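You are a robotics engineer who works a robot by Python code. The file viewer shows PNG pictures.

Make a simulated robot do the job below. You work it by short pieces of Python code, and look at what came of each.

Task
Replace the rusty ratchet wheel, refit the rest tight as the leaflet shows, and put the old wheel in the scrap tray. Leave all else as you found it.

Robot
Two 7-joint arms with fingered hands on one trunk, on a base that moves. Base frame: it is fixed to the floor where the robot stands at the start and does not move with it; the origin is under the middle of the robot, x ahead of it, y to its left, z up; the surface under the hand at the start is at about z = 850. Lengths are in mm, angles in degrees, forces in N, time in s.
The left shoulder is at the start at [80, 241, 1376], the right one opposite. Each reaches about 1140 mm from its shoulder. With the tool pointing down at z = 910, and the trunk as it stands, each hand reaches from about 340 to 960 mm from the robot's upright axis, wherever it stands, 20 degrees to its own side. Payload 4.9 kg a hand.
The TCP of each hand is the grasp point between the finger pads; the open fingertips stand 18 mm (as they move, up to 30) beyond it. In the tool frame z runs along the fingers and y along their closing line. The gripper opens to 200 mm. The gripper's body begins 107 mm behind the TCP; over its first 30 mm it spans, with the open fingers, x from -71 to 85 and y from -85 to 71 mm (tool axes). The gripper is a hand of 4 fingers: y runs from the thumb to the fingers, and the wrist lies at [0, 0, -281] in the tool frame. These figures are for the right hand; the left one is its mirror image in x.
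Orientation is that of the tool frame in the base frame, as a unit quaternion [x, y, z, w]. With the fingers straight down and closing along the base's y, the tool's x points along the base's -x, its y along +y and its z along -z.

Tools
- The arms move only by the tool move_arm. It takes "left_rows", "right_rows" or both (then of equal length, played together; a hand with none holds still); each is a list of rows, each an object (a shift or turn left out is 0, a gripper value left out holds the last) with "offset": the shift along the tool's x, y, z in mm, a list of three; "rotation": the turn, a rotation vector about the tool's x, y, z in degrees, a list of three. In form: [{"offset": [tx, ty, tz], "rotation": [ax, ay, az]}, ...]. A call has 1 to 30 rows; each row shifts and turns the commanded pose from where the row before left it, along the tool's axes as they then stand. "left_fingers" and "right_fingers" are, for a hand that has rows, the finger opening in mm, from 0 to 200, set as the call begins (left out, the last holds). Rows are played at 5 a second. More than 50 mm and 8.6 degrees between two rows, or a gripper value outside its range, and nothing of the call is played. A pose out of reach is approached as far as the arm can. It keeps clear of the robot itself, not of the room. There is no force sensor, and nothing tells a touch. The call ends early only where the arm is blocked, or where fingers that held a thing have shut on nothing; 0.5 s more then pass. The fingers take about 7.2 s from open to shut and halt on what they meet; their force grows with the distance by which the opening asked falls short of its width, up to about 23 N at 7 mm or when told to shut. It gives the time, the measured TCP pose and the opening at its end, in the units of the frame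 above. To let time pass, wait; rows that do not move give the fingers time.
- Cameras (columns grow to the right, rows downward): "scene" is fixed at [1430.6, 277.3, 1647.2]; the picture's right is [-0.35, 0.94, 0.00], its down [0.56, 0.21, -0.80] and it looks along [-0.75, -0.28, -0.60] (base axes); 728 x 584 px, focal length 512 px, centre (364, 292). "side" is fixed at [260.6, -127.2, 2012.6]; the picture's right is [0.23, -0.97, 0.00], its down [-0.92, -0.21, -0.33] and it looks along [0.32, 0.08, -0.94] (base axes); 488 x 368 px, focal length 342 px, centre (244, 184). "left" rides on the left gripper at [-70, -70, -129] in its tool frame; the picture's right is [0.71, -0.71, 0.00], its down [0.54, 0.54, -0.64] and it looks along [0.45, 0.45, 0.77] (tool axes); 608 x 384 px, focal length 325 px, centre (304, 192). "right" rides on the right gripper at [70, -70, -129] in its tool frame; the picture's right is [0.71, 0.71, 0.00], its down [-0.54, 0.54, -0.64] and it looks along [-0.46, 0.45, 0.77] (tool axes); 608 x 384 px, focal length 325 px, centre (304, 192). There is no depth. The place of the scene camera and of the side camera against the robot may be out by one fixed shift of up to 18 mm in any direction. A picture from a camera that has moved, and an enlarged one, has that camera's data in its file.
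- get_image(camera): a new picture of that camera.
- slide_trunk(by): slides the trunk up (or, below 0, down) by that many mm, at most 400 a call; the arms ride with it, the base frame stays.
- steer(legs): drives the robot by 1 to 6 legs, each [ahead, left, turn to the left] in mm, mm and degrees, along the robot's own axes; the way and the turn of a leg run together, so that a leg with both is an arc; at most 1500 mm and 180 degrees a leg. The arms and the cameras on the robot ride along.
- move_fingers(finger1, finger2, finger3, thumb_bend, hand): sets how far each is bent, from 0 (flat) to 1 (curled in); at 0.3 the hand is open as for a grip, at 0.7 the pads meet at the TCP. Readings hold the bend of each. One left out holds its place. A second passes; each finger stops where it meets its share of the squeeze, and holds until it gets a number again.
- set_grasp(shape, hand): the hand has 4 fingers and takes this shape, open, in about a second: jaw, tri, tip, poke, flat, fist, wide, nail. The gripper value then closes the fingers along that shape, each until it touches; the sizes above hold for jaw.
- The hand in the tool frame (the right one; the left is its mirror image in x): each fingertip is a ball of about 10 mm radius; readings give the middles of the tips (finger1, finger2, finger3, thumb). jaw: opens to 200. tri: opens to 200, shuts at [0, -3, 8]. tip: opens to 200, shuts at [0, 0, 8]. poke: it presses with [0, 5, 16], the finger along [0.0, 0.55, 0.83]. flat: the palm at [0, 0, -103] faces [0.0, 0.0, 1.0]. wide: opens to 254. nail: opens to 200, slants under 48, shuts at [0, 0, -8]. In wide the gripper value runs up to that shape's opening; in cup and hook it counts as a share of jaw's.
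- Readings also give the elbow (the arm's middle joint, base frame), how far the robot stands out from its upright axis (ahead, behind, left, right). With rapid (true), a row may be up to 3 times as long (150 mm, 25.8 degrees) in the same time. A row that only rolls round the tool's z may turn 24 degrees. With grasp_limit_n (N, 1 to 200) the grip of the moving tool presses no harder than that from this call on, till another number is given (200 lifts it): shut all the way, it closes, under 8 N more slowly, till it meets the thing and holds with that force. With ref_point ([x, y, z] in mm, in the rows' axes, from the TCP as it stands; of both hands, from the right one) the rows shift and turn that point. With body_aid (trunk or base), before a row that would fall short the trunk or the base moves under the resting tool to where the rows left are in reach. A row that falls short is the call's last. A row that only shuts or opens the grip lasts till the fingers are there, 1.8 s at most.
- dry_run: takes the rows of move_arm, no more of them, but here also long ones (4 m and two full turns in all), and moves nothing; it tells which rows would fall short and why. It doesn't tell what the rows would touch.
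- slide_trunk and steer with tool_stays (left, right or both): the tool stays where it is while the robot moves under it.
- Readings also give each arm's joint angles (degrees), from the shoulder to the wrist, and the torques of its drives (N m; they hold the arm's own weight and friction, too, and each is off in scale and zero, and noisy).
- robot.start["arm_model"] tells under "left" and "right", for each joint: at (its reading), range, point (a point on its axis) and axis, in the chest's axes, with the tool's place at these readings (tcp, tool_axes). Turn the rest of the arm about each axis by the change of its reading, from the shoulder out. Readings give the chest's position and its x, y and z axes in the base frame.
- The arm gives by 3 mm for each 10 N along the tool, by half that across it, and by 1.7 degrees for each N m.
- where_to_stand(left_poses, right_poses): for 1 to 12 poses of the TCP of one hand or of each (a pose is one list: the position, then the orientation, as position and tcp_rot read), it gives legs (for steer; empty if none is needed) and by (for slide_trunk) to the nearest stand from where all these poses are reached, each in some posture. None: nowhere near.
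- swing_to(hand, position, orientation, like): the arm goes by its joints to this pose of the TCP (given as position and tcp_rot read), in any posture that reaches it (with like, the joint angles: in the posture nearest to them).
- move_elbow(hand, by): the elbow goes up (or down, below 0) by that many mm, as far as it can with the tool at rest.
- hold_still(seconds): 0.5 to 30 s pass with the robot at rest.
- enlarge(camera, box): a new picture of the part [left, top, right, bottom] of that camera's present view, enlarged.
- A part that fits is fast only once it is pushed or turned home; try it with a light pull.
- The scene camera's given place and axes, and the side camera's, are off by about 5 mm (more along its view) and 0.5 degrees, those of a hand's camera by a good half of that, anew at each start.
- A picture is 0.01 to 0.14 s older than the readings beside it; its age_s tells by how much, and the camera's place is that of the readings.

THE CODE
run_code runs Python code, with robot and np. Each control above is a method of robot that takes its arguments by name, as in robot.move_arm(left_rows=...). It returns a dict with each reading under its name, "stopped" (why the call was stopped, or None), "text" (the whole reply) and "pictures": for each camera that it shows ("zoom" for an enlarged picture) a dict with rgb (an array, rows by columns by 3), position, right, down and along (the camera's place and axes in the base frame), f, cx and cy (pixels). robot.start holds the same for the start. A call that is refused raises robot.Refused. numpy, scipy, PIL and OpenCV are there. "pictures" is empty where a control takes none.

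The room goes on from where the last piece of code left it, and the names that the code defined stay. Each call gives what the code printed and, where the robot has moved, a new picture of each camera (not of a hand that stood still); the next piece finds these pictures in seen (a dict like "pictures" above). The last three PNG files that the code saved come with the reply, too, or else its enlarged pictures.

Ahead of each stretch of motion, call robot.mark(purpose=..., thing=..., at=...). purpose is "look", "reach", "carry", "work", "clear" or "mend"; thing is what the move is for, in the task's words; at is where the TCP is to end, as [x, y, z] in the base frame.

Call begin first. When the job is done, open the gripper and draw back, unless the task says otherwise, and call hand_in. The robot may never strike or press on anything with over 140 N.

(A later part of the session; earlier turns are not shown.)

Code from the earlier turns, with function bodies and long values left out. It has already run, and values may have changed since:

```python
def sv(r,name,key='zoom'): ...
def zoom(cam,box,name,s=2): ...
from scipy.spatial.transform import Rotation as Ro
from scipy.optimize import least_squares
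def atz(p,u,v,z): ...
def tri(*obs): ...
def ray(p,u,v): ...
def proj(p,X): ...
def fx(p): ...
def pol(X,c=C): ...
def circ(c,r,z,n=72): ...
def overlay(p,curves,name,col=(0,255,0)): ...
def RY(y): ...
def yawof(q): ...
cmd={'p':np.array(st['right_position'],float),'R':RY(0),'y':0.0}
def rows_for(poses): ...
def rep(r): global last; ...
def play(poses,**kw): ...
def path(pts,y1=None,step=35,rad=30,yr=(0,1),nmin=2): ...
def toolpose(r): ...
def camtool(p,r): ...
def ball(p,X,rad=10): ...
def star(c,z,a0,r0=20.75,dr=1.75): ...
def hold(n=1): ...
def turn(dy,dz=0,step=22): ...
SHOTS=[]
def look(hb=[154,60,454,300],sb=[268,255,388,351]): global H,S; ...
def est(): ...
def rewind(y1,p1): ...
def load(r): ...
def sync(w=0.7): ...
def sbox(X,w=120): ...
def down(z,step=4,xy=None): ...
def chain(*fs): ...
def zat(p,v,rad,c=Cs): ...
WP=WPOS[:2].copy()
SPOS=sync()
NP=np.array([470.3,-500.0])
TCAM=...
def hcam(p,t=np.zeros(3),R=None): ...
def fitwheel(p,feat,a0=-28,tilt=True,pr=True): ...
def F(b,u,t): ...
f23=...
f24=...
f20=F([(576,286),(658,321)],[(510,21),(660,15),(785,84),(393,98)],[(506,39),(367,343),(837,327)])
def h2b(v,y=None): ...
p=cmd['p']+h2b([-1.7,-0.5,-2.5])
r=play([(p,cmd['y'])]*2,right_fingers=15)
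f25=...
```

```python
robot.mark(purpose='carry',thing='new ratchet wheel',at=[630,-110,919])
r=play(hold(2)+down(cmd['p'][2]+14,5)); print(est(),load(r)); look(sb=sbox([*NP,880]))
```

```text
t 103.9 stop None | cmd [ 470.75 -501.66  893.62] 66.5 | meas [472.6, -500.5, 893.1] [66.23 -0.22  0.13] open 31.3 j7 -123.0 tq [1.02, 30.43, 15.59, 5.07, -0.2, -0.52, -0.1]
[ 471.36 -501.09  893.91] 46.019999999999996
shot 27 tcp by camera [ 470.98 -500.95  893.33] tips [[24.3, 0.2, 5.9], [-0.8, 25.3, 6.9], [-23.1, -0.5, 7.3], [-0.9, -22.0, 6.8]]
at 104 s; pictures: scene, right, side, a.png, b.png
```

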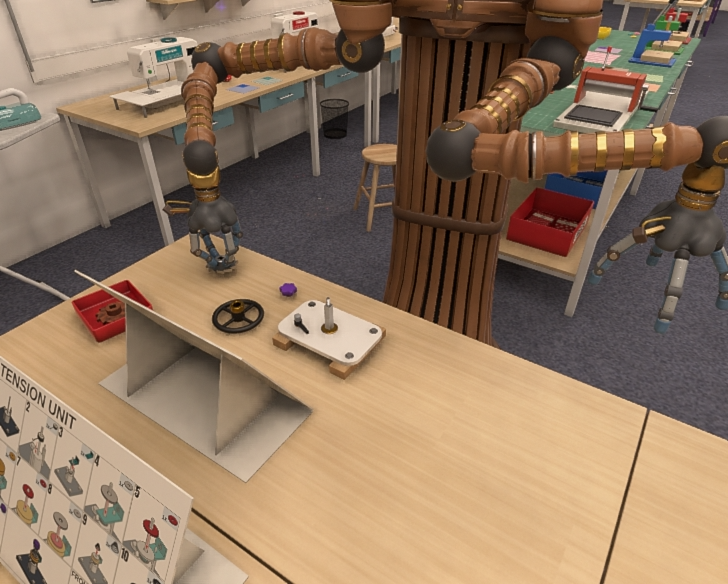

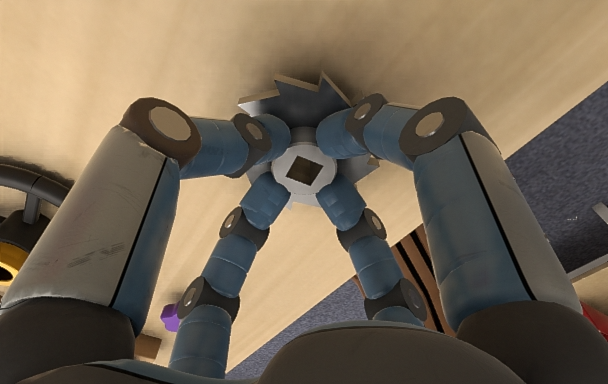

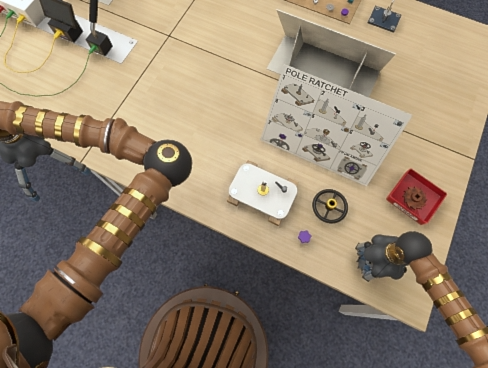

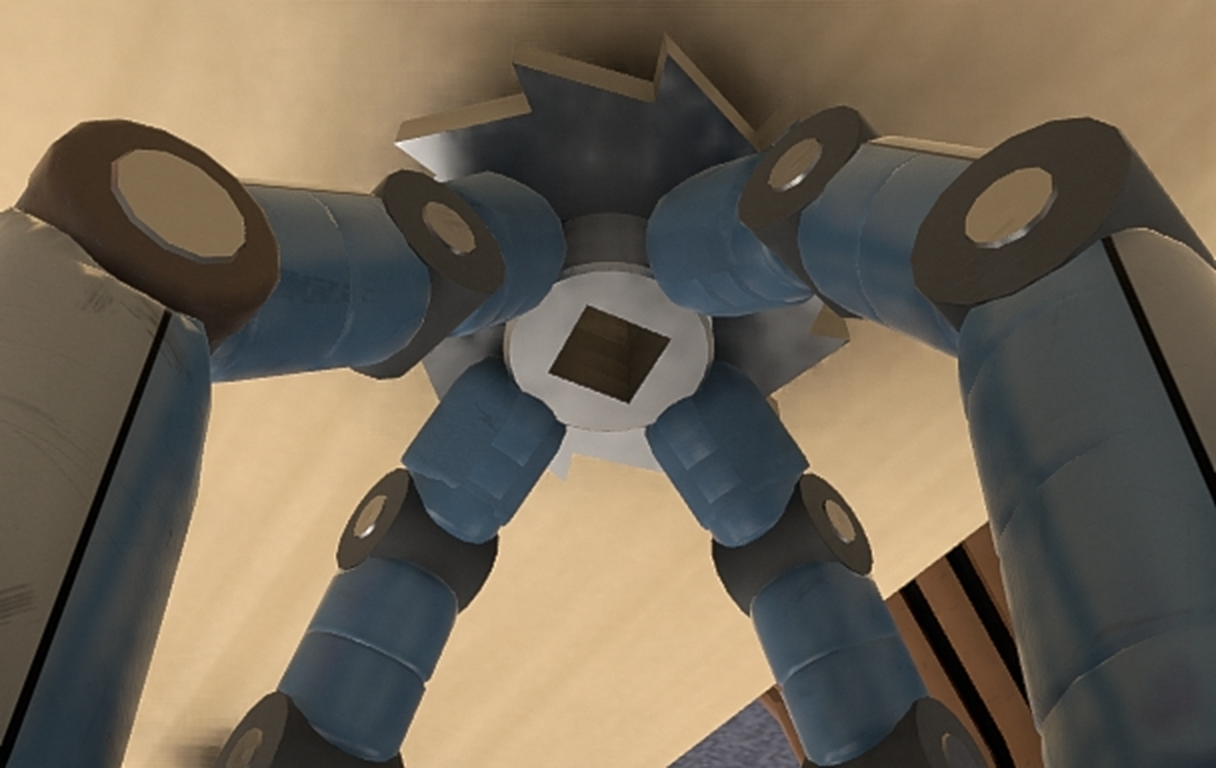

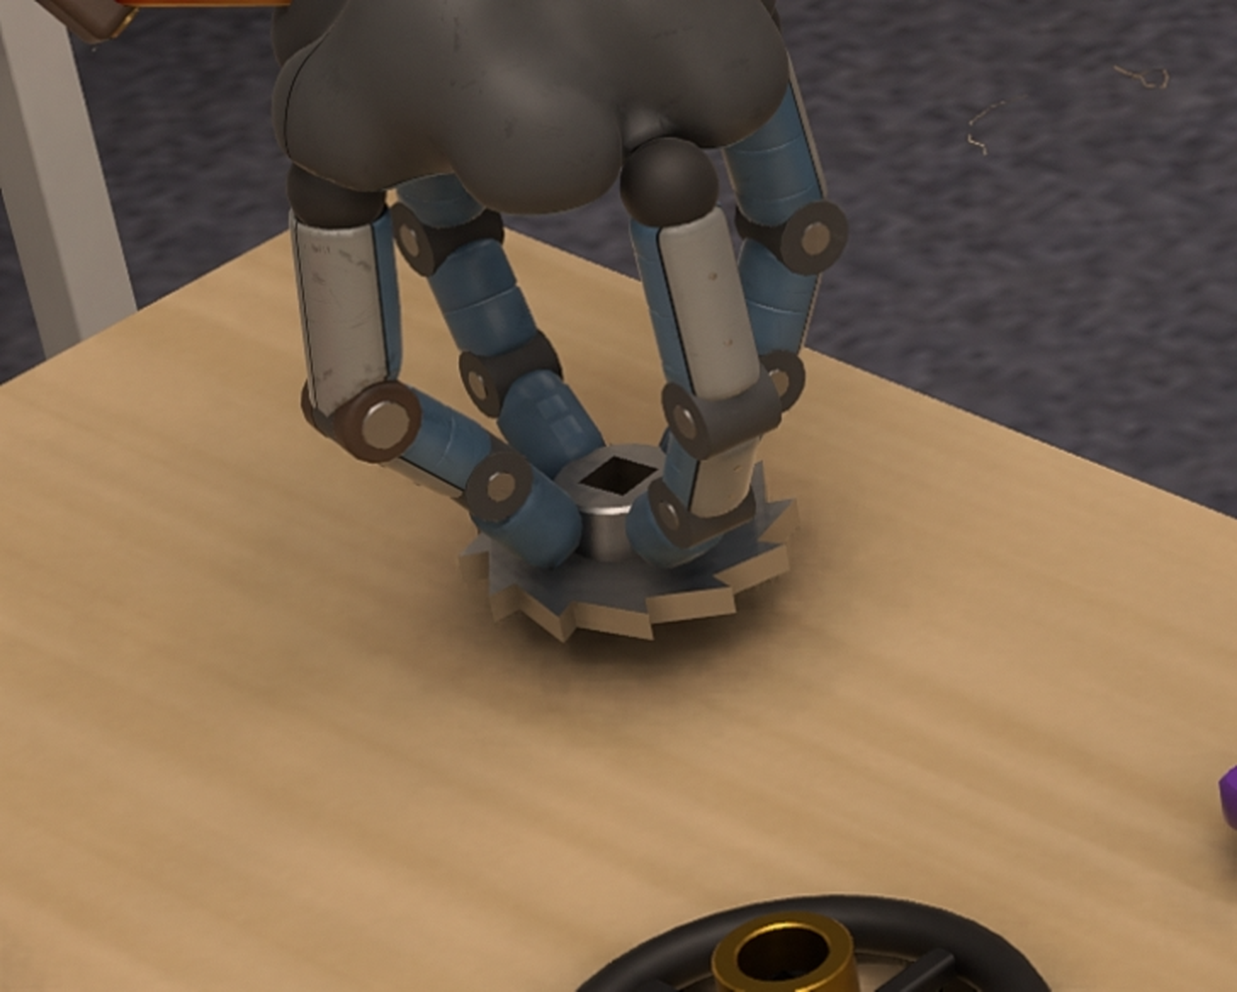

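```python
f27=F([(587,305),(671,340),(629,404),(548,371)],[(516,43),(666,33),(401,123)],[(513,62),(668,52),(394,143),(849,341),(565,481)])
x27=fitwheel(SHOTS[27]['H'],f27)
yi=32.3-x27[3]; print(yi)
sync(); p=cmd['p'].copy(); C=np.array([630.0,-109.8])
r=play(path([[p[0],p[1],975],[C[0]-35,C[1]-90,1035],[*C,1030],[*C,1008]],yi,step=42,rad=60))
sync(); look(sb=[268,245,388,341])
HW=zoom('right',[180,0,520,215],'c.png',2)
```

```text
bottom centre [ -0.33  -0.41 -28.59] top [-0.38 -0.21 -4.59] ang -26.44 tilt [-0.48 -0.12] rb 10.32 rms 0.75
58.735208957000495
est [ 471.36 -501.09  893.91]
t 107.7 stop None | cmd [ 630.  -109.8 1008. ] 58.7 | meas [631.4, -110.0, 1008.1] [58.57  0.    0.  ] open 31.4 j7 -77.2 tq [1.07, 33.82, 18.64, 2.1, -0.15, -0.65, -0.08]
est [ 630.47 -110.28 1008.  ]
shot 28 tcp by camera [ 630.48 -109.97 1006.5 ] tips [[24.3, 0.2, 5.9], [-0.8, 25.3, 6.9], [-23.1, -0.5, 7.3], [-0.9, -22.0, 6.8]]
at 108 s; pictures: scene, right, side, a.png, b.png, c.png
```

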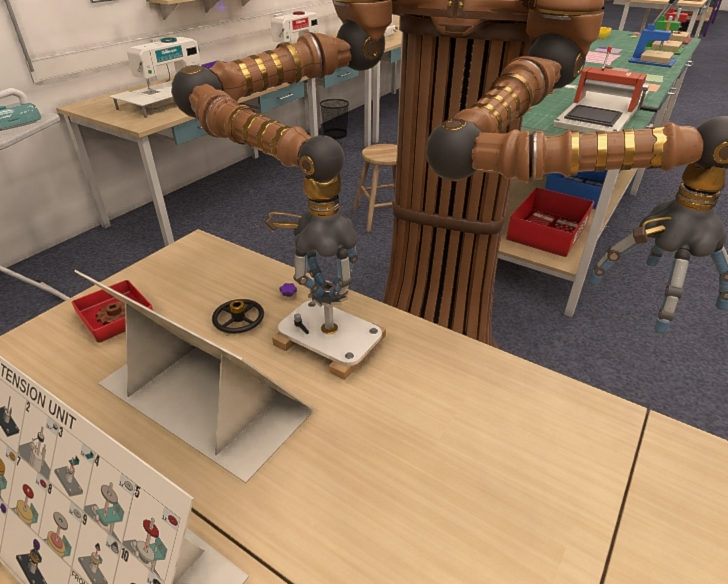

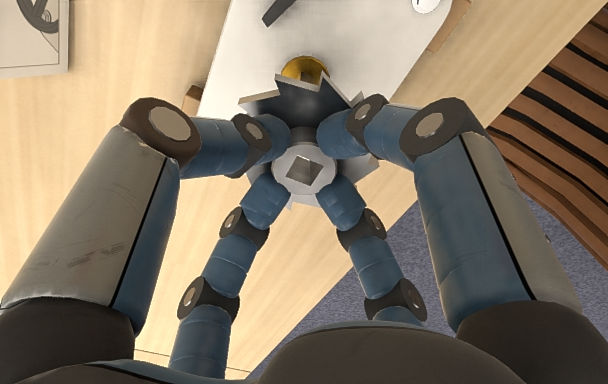

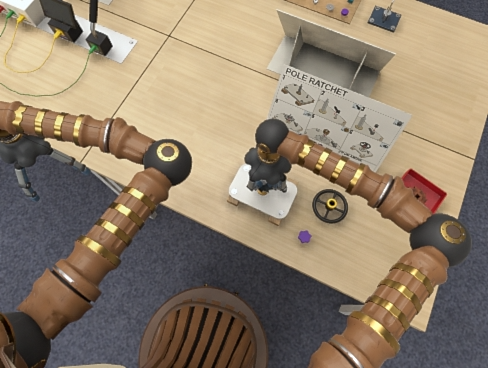

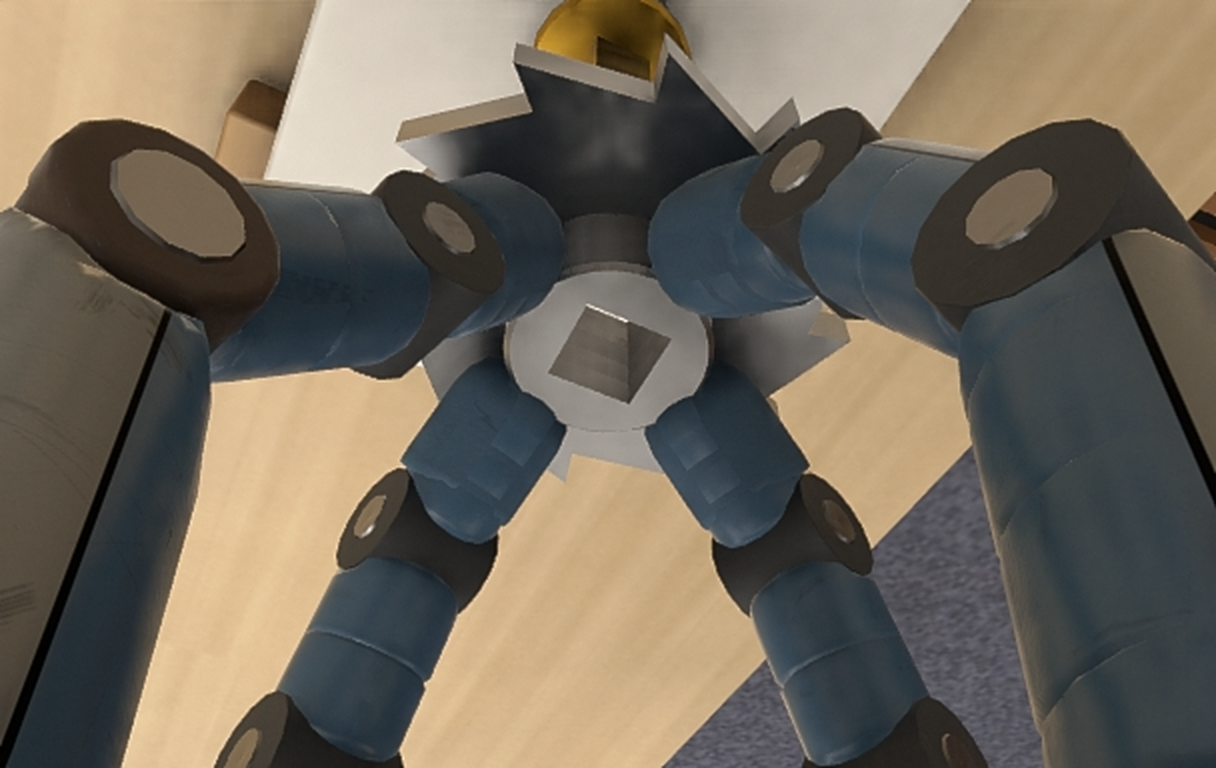

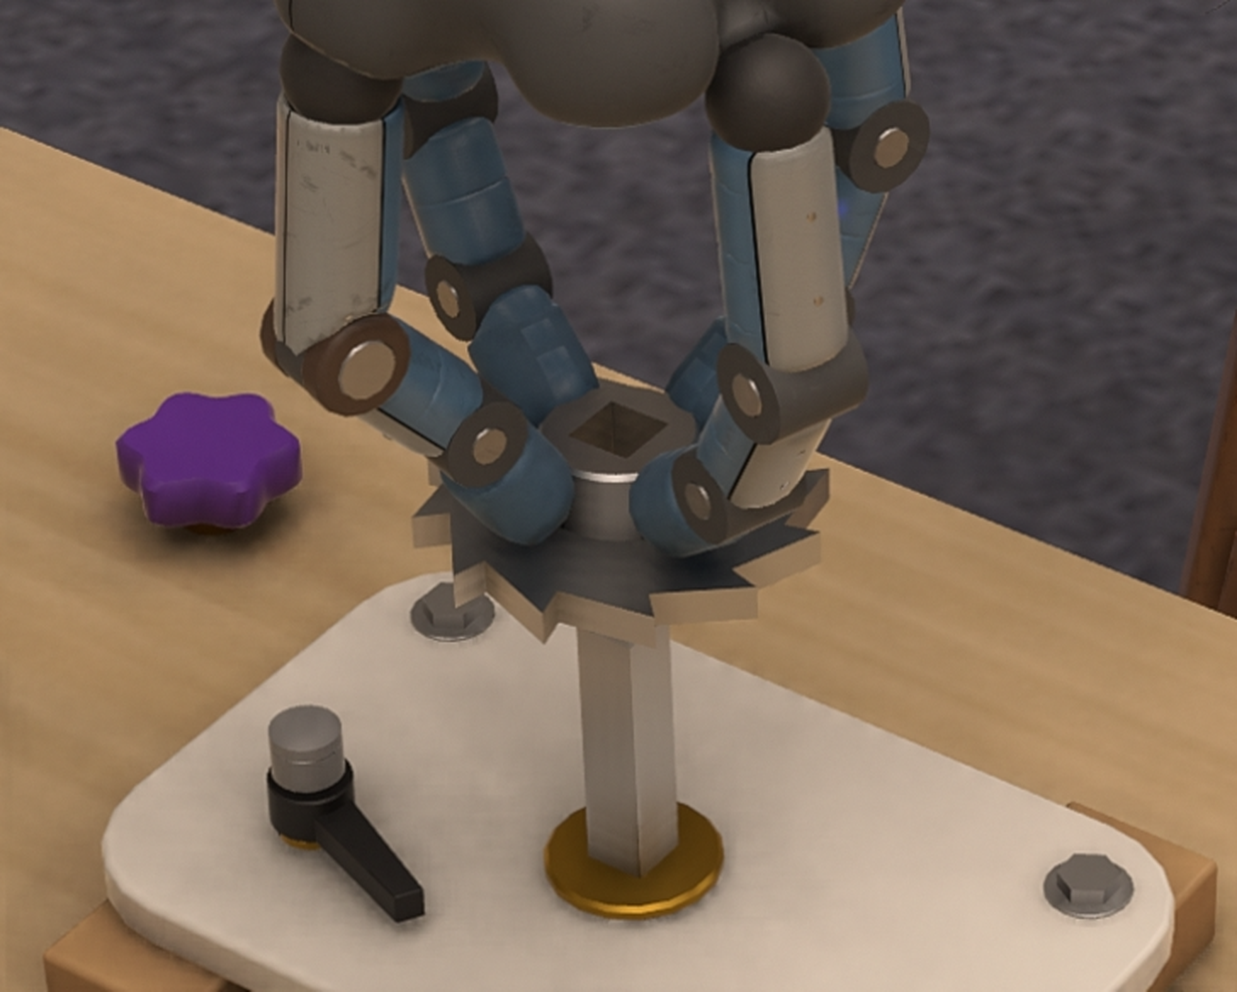

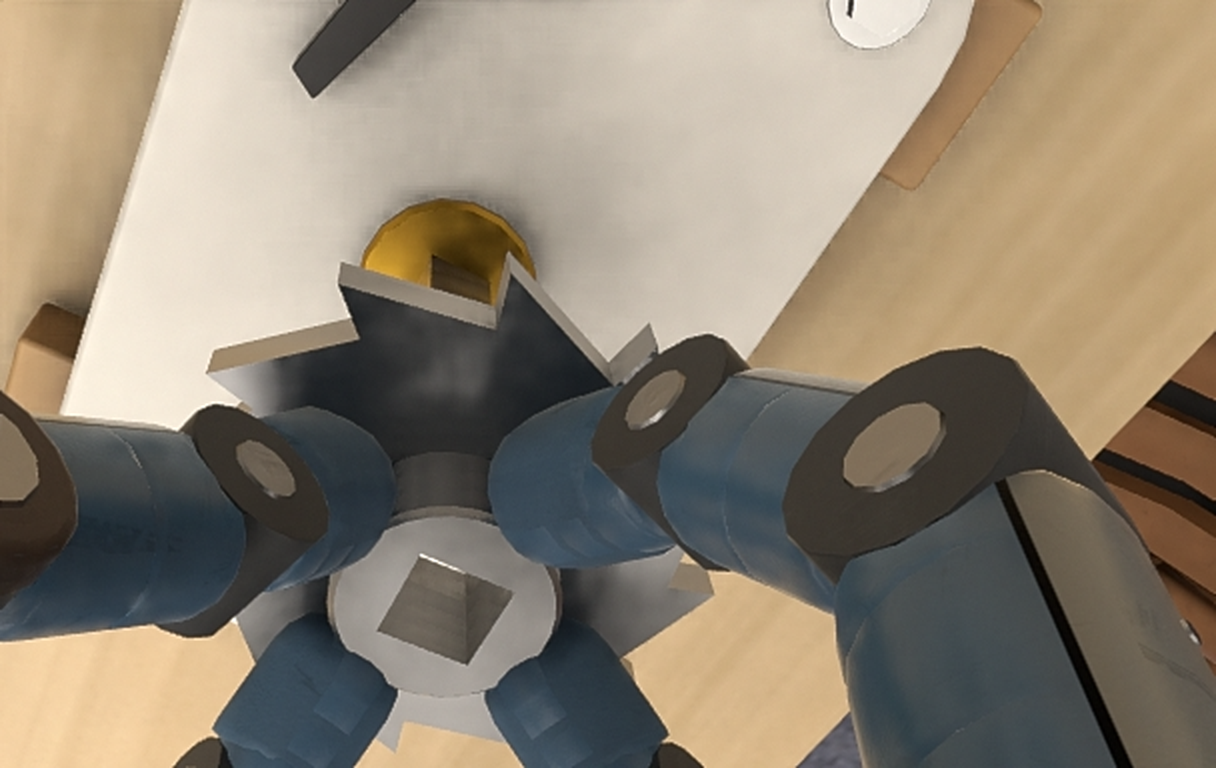

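```python
xy=cmd['p'][:2]+[-0.4,-1.0]
r=play(down(986.5,7,xy)); print(est(),load(r)); look(sb=[268,245,388,341])
```

```text
t 108.8 stop None | cmd [ 629.93 -111.14  986.5 ] 58.7 | meas [631.2, -110.3, 985.9] [58.57  0.    0.  ] open 31.4 j7 -77.4 tq [0.8, 34.52, 18.47, 3.68, -0.22, -0.59, -0.07]
[ 630.02 -109.83  986.6 ] 52.99
shot 29 tcp by camera [ 629.78 -108.77  985.9 ] tips [[24.3, 0.2, 5.9], [-0.8, 25.3, 6.9], [-23.1, -0.5, 7.3], [-0.9, -22.0, 6.8]]
at 109 s; pictures: scene, right, side, a.png, b.png
```

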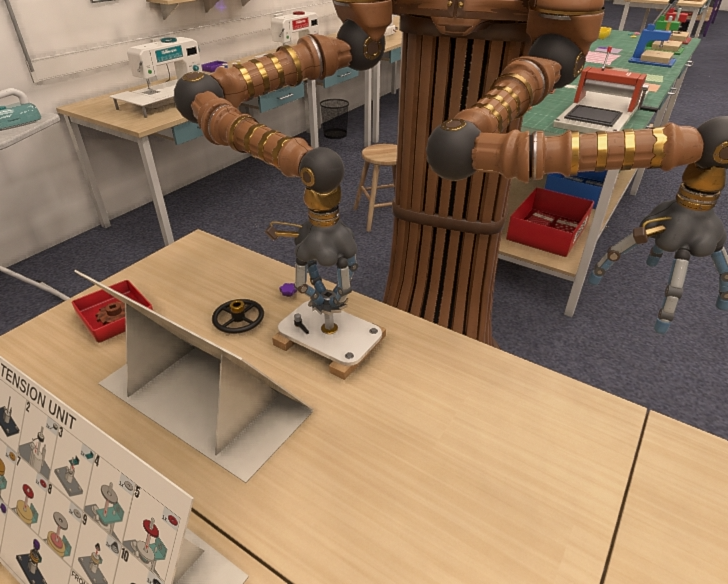

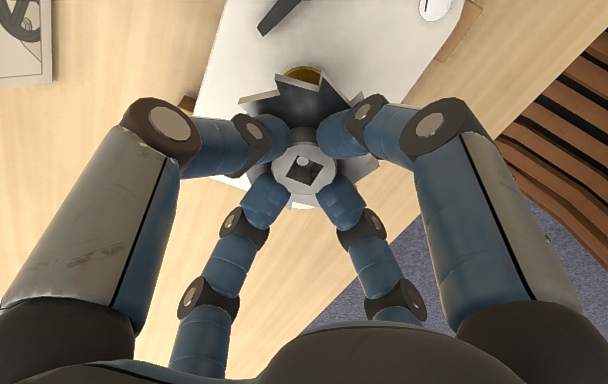

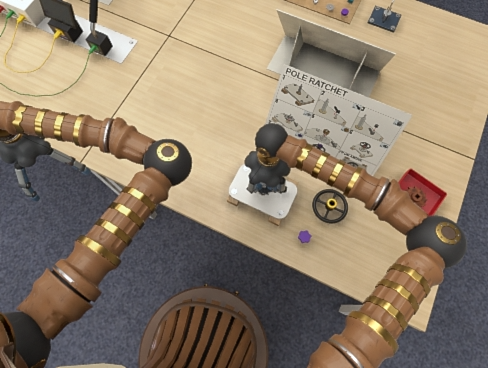

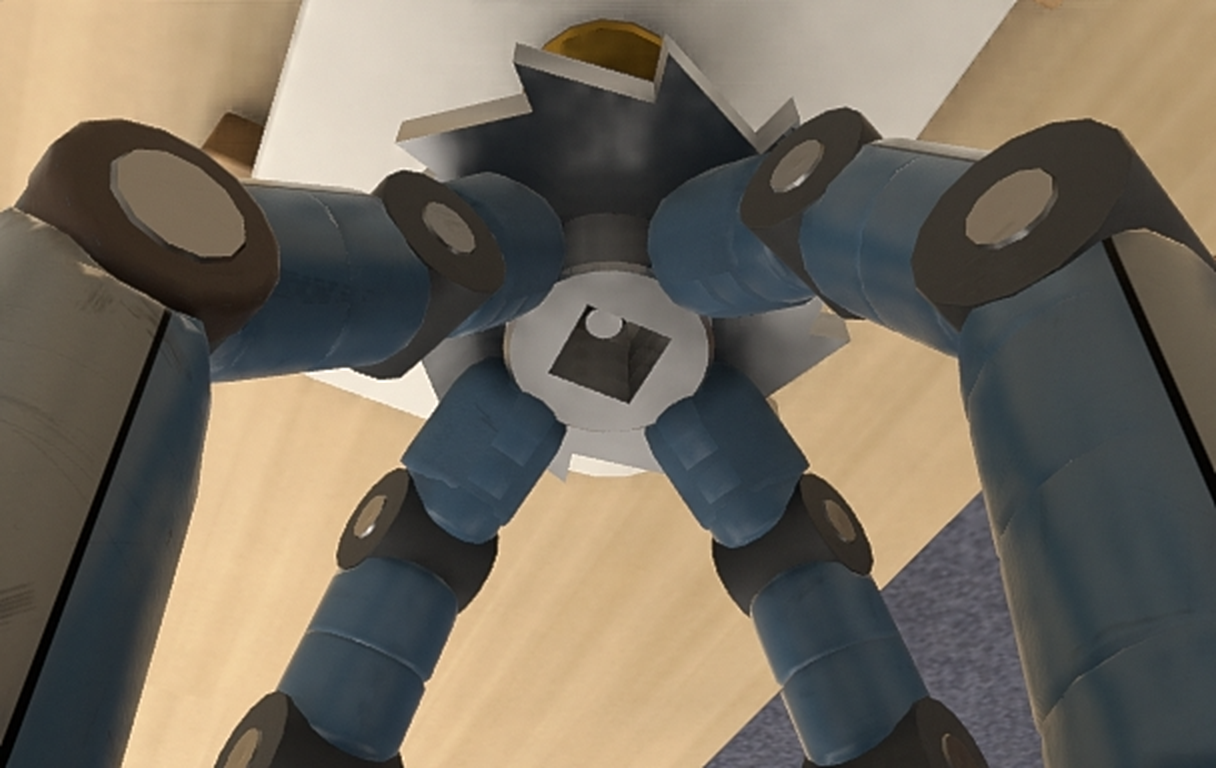

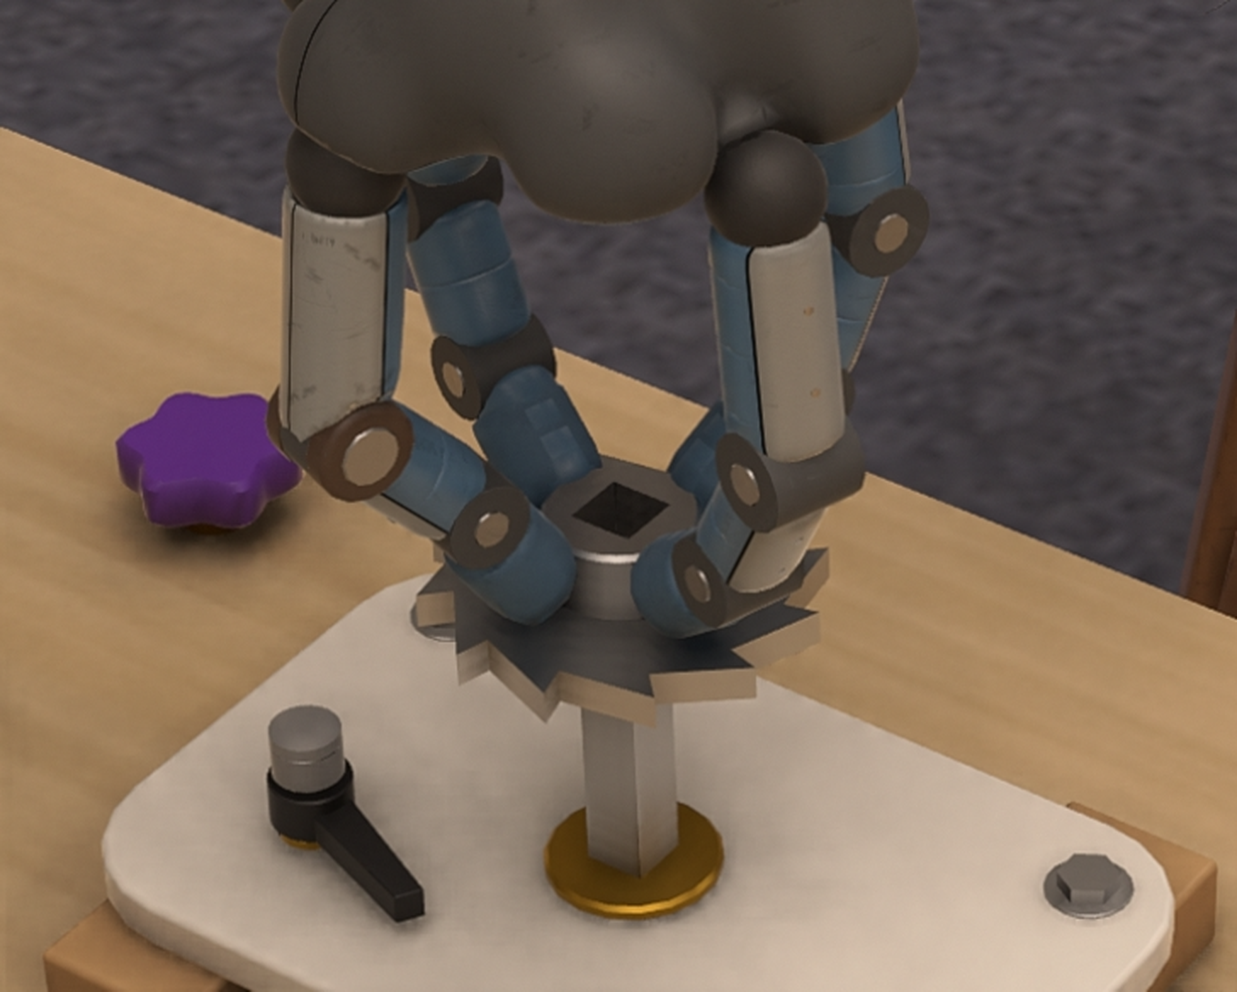

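```python
xy=cmd['p'][:2]+[0.6,-0.1]
r=play(chain(lambda:down(984.5,3,xy),lambda:down(976,3))); print(est(),load(r)); look(sb=[268,245,388,341])
```

```text
t 110.0 stop None | cmd [ 630.53 -111.24  976.  ] 58.7 | meas [631.6, -110.5, 975.7] [58.57  0.    0.  ] open 31.4 j7 -77.6 tq [0.76, 33.99, 17.89, 3.83, -0.17, -0.61, -0.02]
[ 630.07 -110.23  976.15] 51.88
shot 30 tcp by camera [ 629.48 -109.37  975.2 ] tips [[24.5, 1.3, 6.4], [-0.6, 24.5, 6.9], [-23.1, -0.5, 7.3], [-0.9, -22.0, 6.8]]
at 110 s; pictures: scene, right, side, a.png, b.png
```

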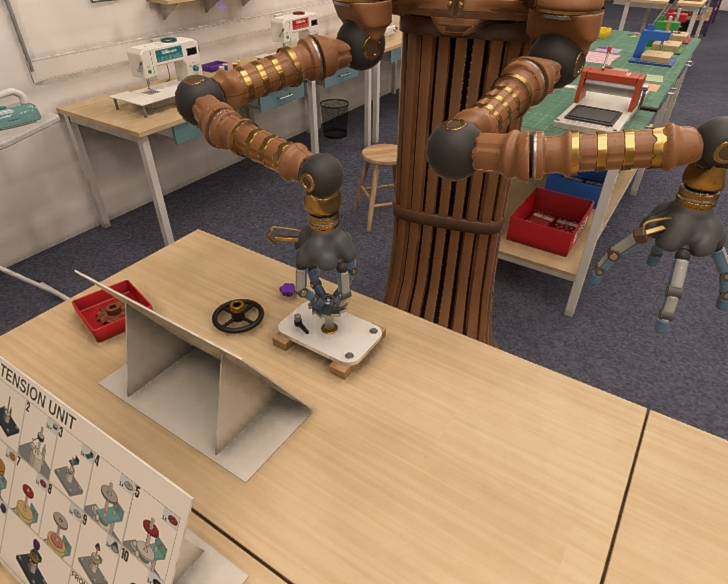

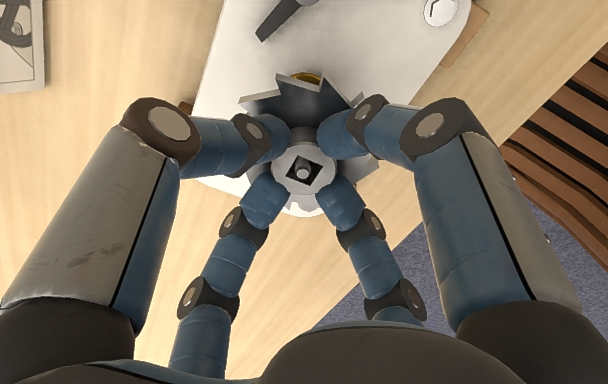

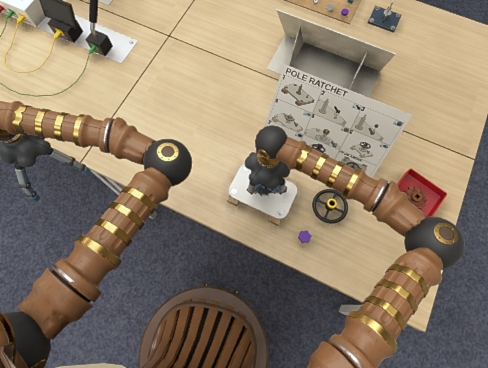

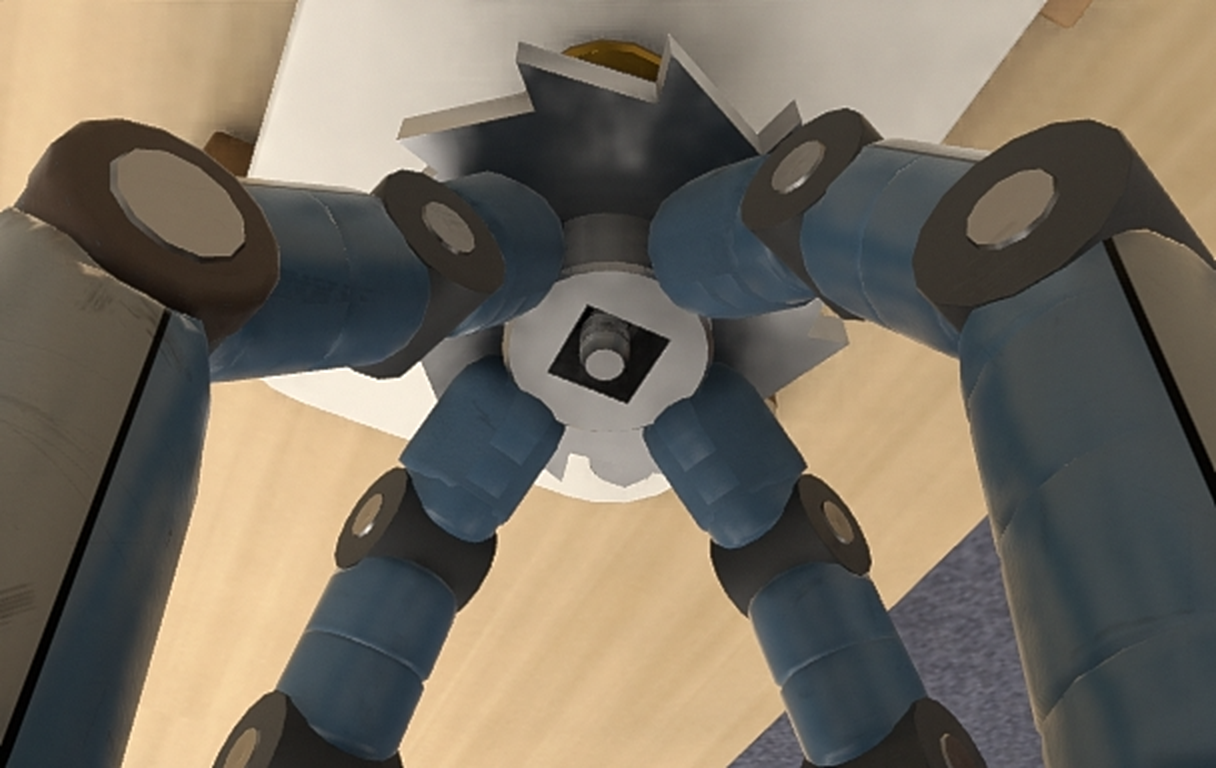

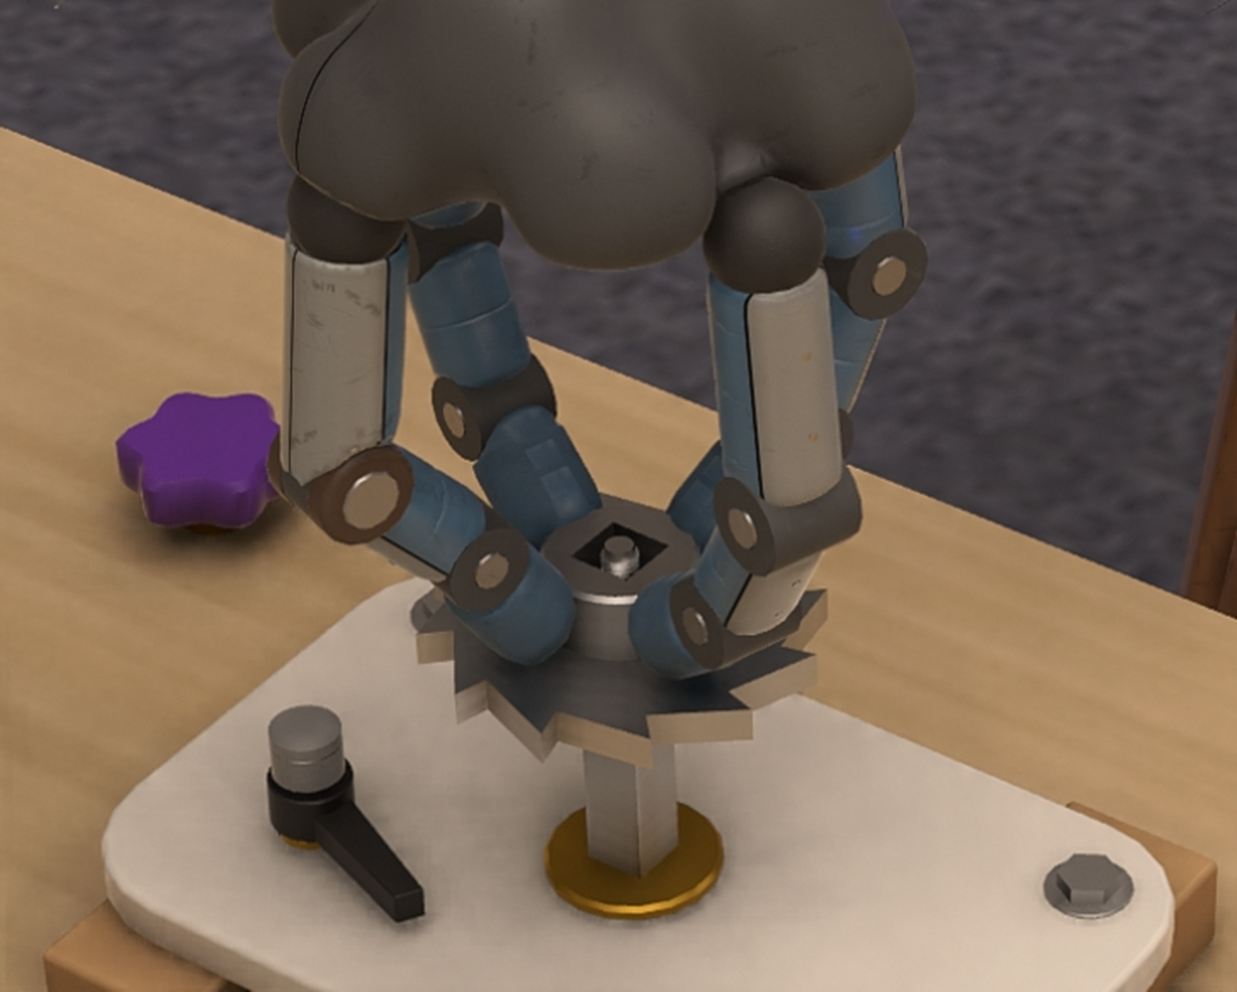

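```python
sync()
r=play(chain(lambda:down(925,8),lambda:down(915,3.5))); print(est(),load(r)); look()
```

```text
est [ 630.07 -110.23  976.15]
t 112.2 stop None | cmd [ 630.2  -110.53  915.  ] 58.7 | meas [631.4, -110.5, 917.6] [58.57  0.    0.  ] open 31.3 j7 -78.6 tq [2.49, 31.88, 14.12, 3.03, -0.75, -0.83, -0.18]
[ 629.97 -110.78  917.85] 46.0
shot 31 tcp by camera [ 629.48 -110.47  916.7 ] tips [[24.1, -0.3, 5.5], [-0.1, 24.6, 6.8], [-23.1, -0.5, 7.3], [-0.9, -22.0, 6.8]]
at 112 s; pictures: scene, right, side, a.png, b.png
```

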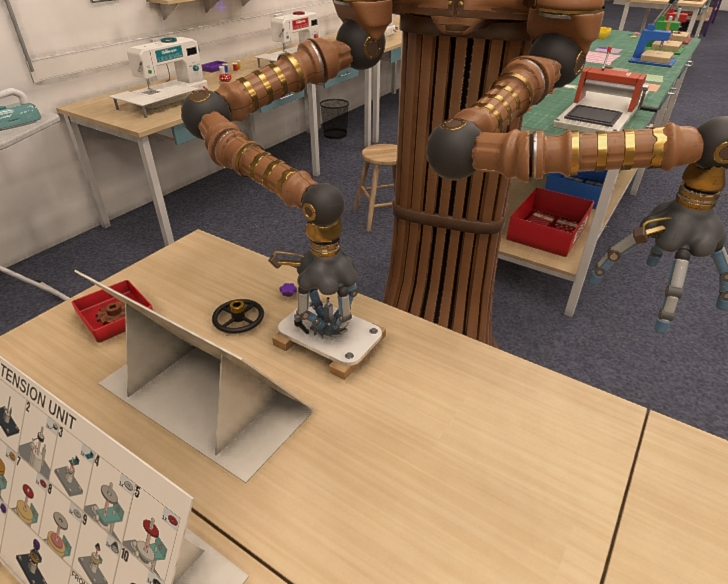

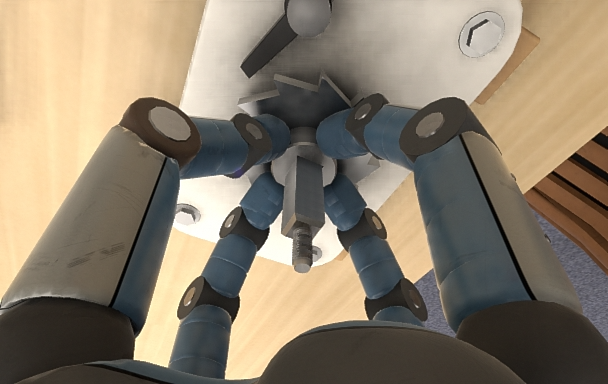

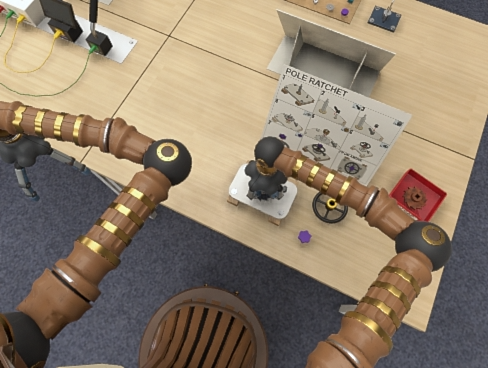

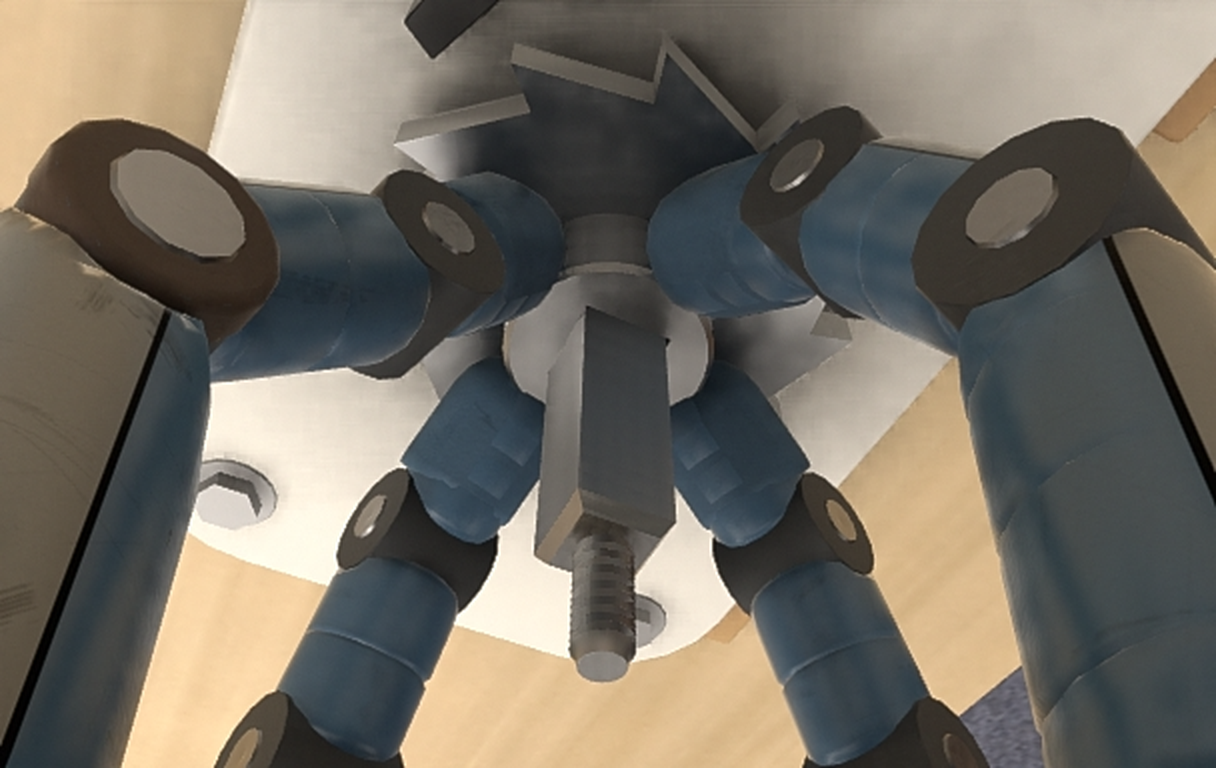

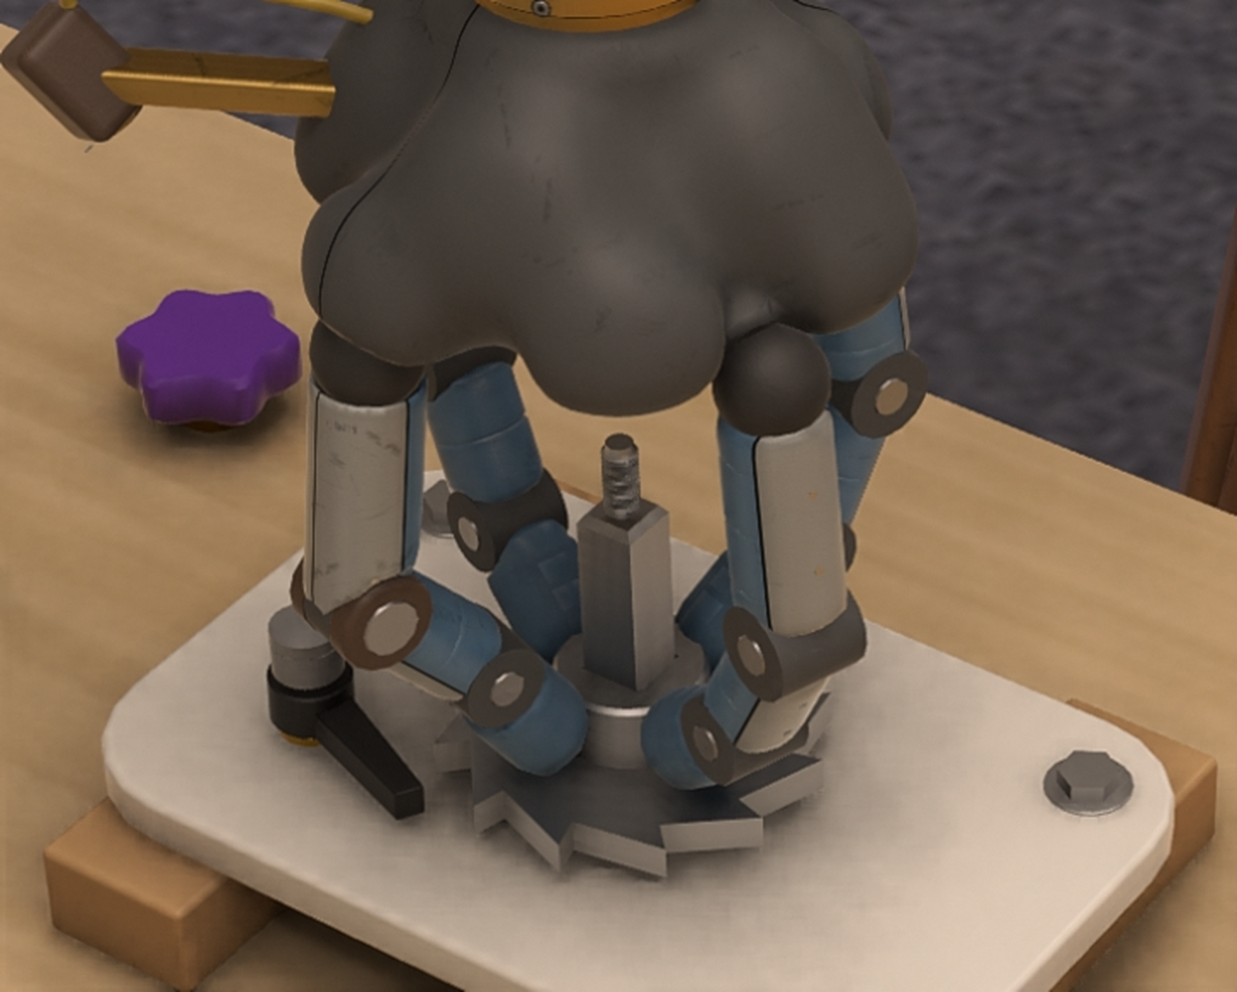

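```python
robot.mark(purpose='clear',thing='new ratchet wheel',at=[630,-110,1010])
p=cmd['p'].copy()
play([(p+[0,0,3],cmd['y']),(p+[0,0,4],cmd['y']),(p+[0,0,5],cmd['y'])],right_fingers=50)
print(last['right_fingertips']); sync(); p=cmd['p'].copy()
robot.mark(purpose='reach',thing='spacer',at=[*SPOS[:2],894])
r=play(path([[p[0],p[1],1028],[*SPOS[:2],1005],[*SPOS[:2],894.6]],60,step=38,rad=35))
sync(); look(sb=sbox([*WP,880]))
Zs5=zoom('side',[222,160,302,220],'c.png',2)
```

```text
t 114.2 stop None | cmd [ 630.2  -110.53  920.  ] 58.7 | meas [630.7, -112.1, 920.3] [58.57  0.    0.  ] open 51.2 j7 -78.4 tq [1.48, 33.63, 16.27, 4.65, -0.35, -0.6, -0.01]
[[34.3, 0.4, 7.7], [0.6, 35.0, 7.7], [-35.5, 0.3, 7.5], [0.0, -34.9, 7.7]]
est [ 628.97 -111.78  920.6 ]
t 118.2 stop None | cmd [ 635.41 -348.04  894.6 ] 60.0 | meas [634.9, -348.9, 895.0] [59.84 -0.27  0.24] open 50.8 j7 -104.3 tq [0.63, 33.71, 16.12, 4.41, -0.23, -0.69, -0.08]
est [ 634.47 -349.12  894.91]
shot 32 tcp by camera [ 634.98 -348.71  893.43] tips [[34.3, 0.4, 7.7], [0.6, 35.0, 7.7], [-35.5, 0.3, 7.5], [0.0, -34.9, 7.7]]
at 118 s; pictures: scene, right, side, a.png, b.png, c.png
```

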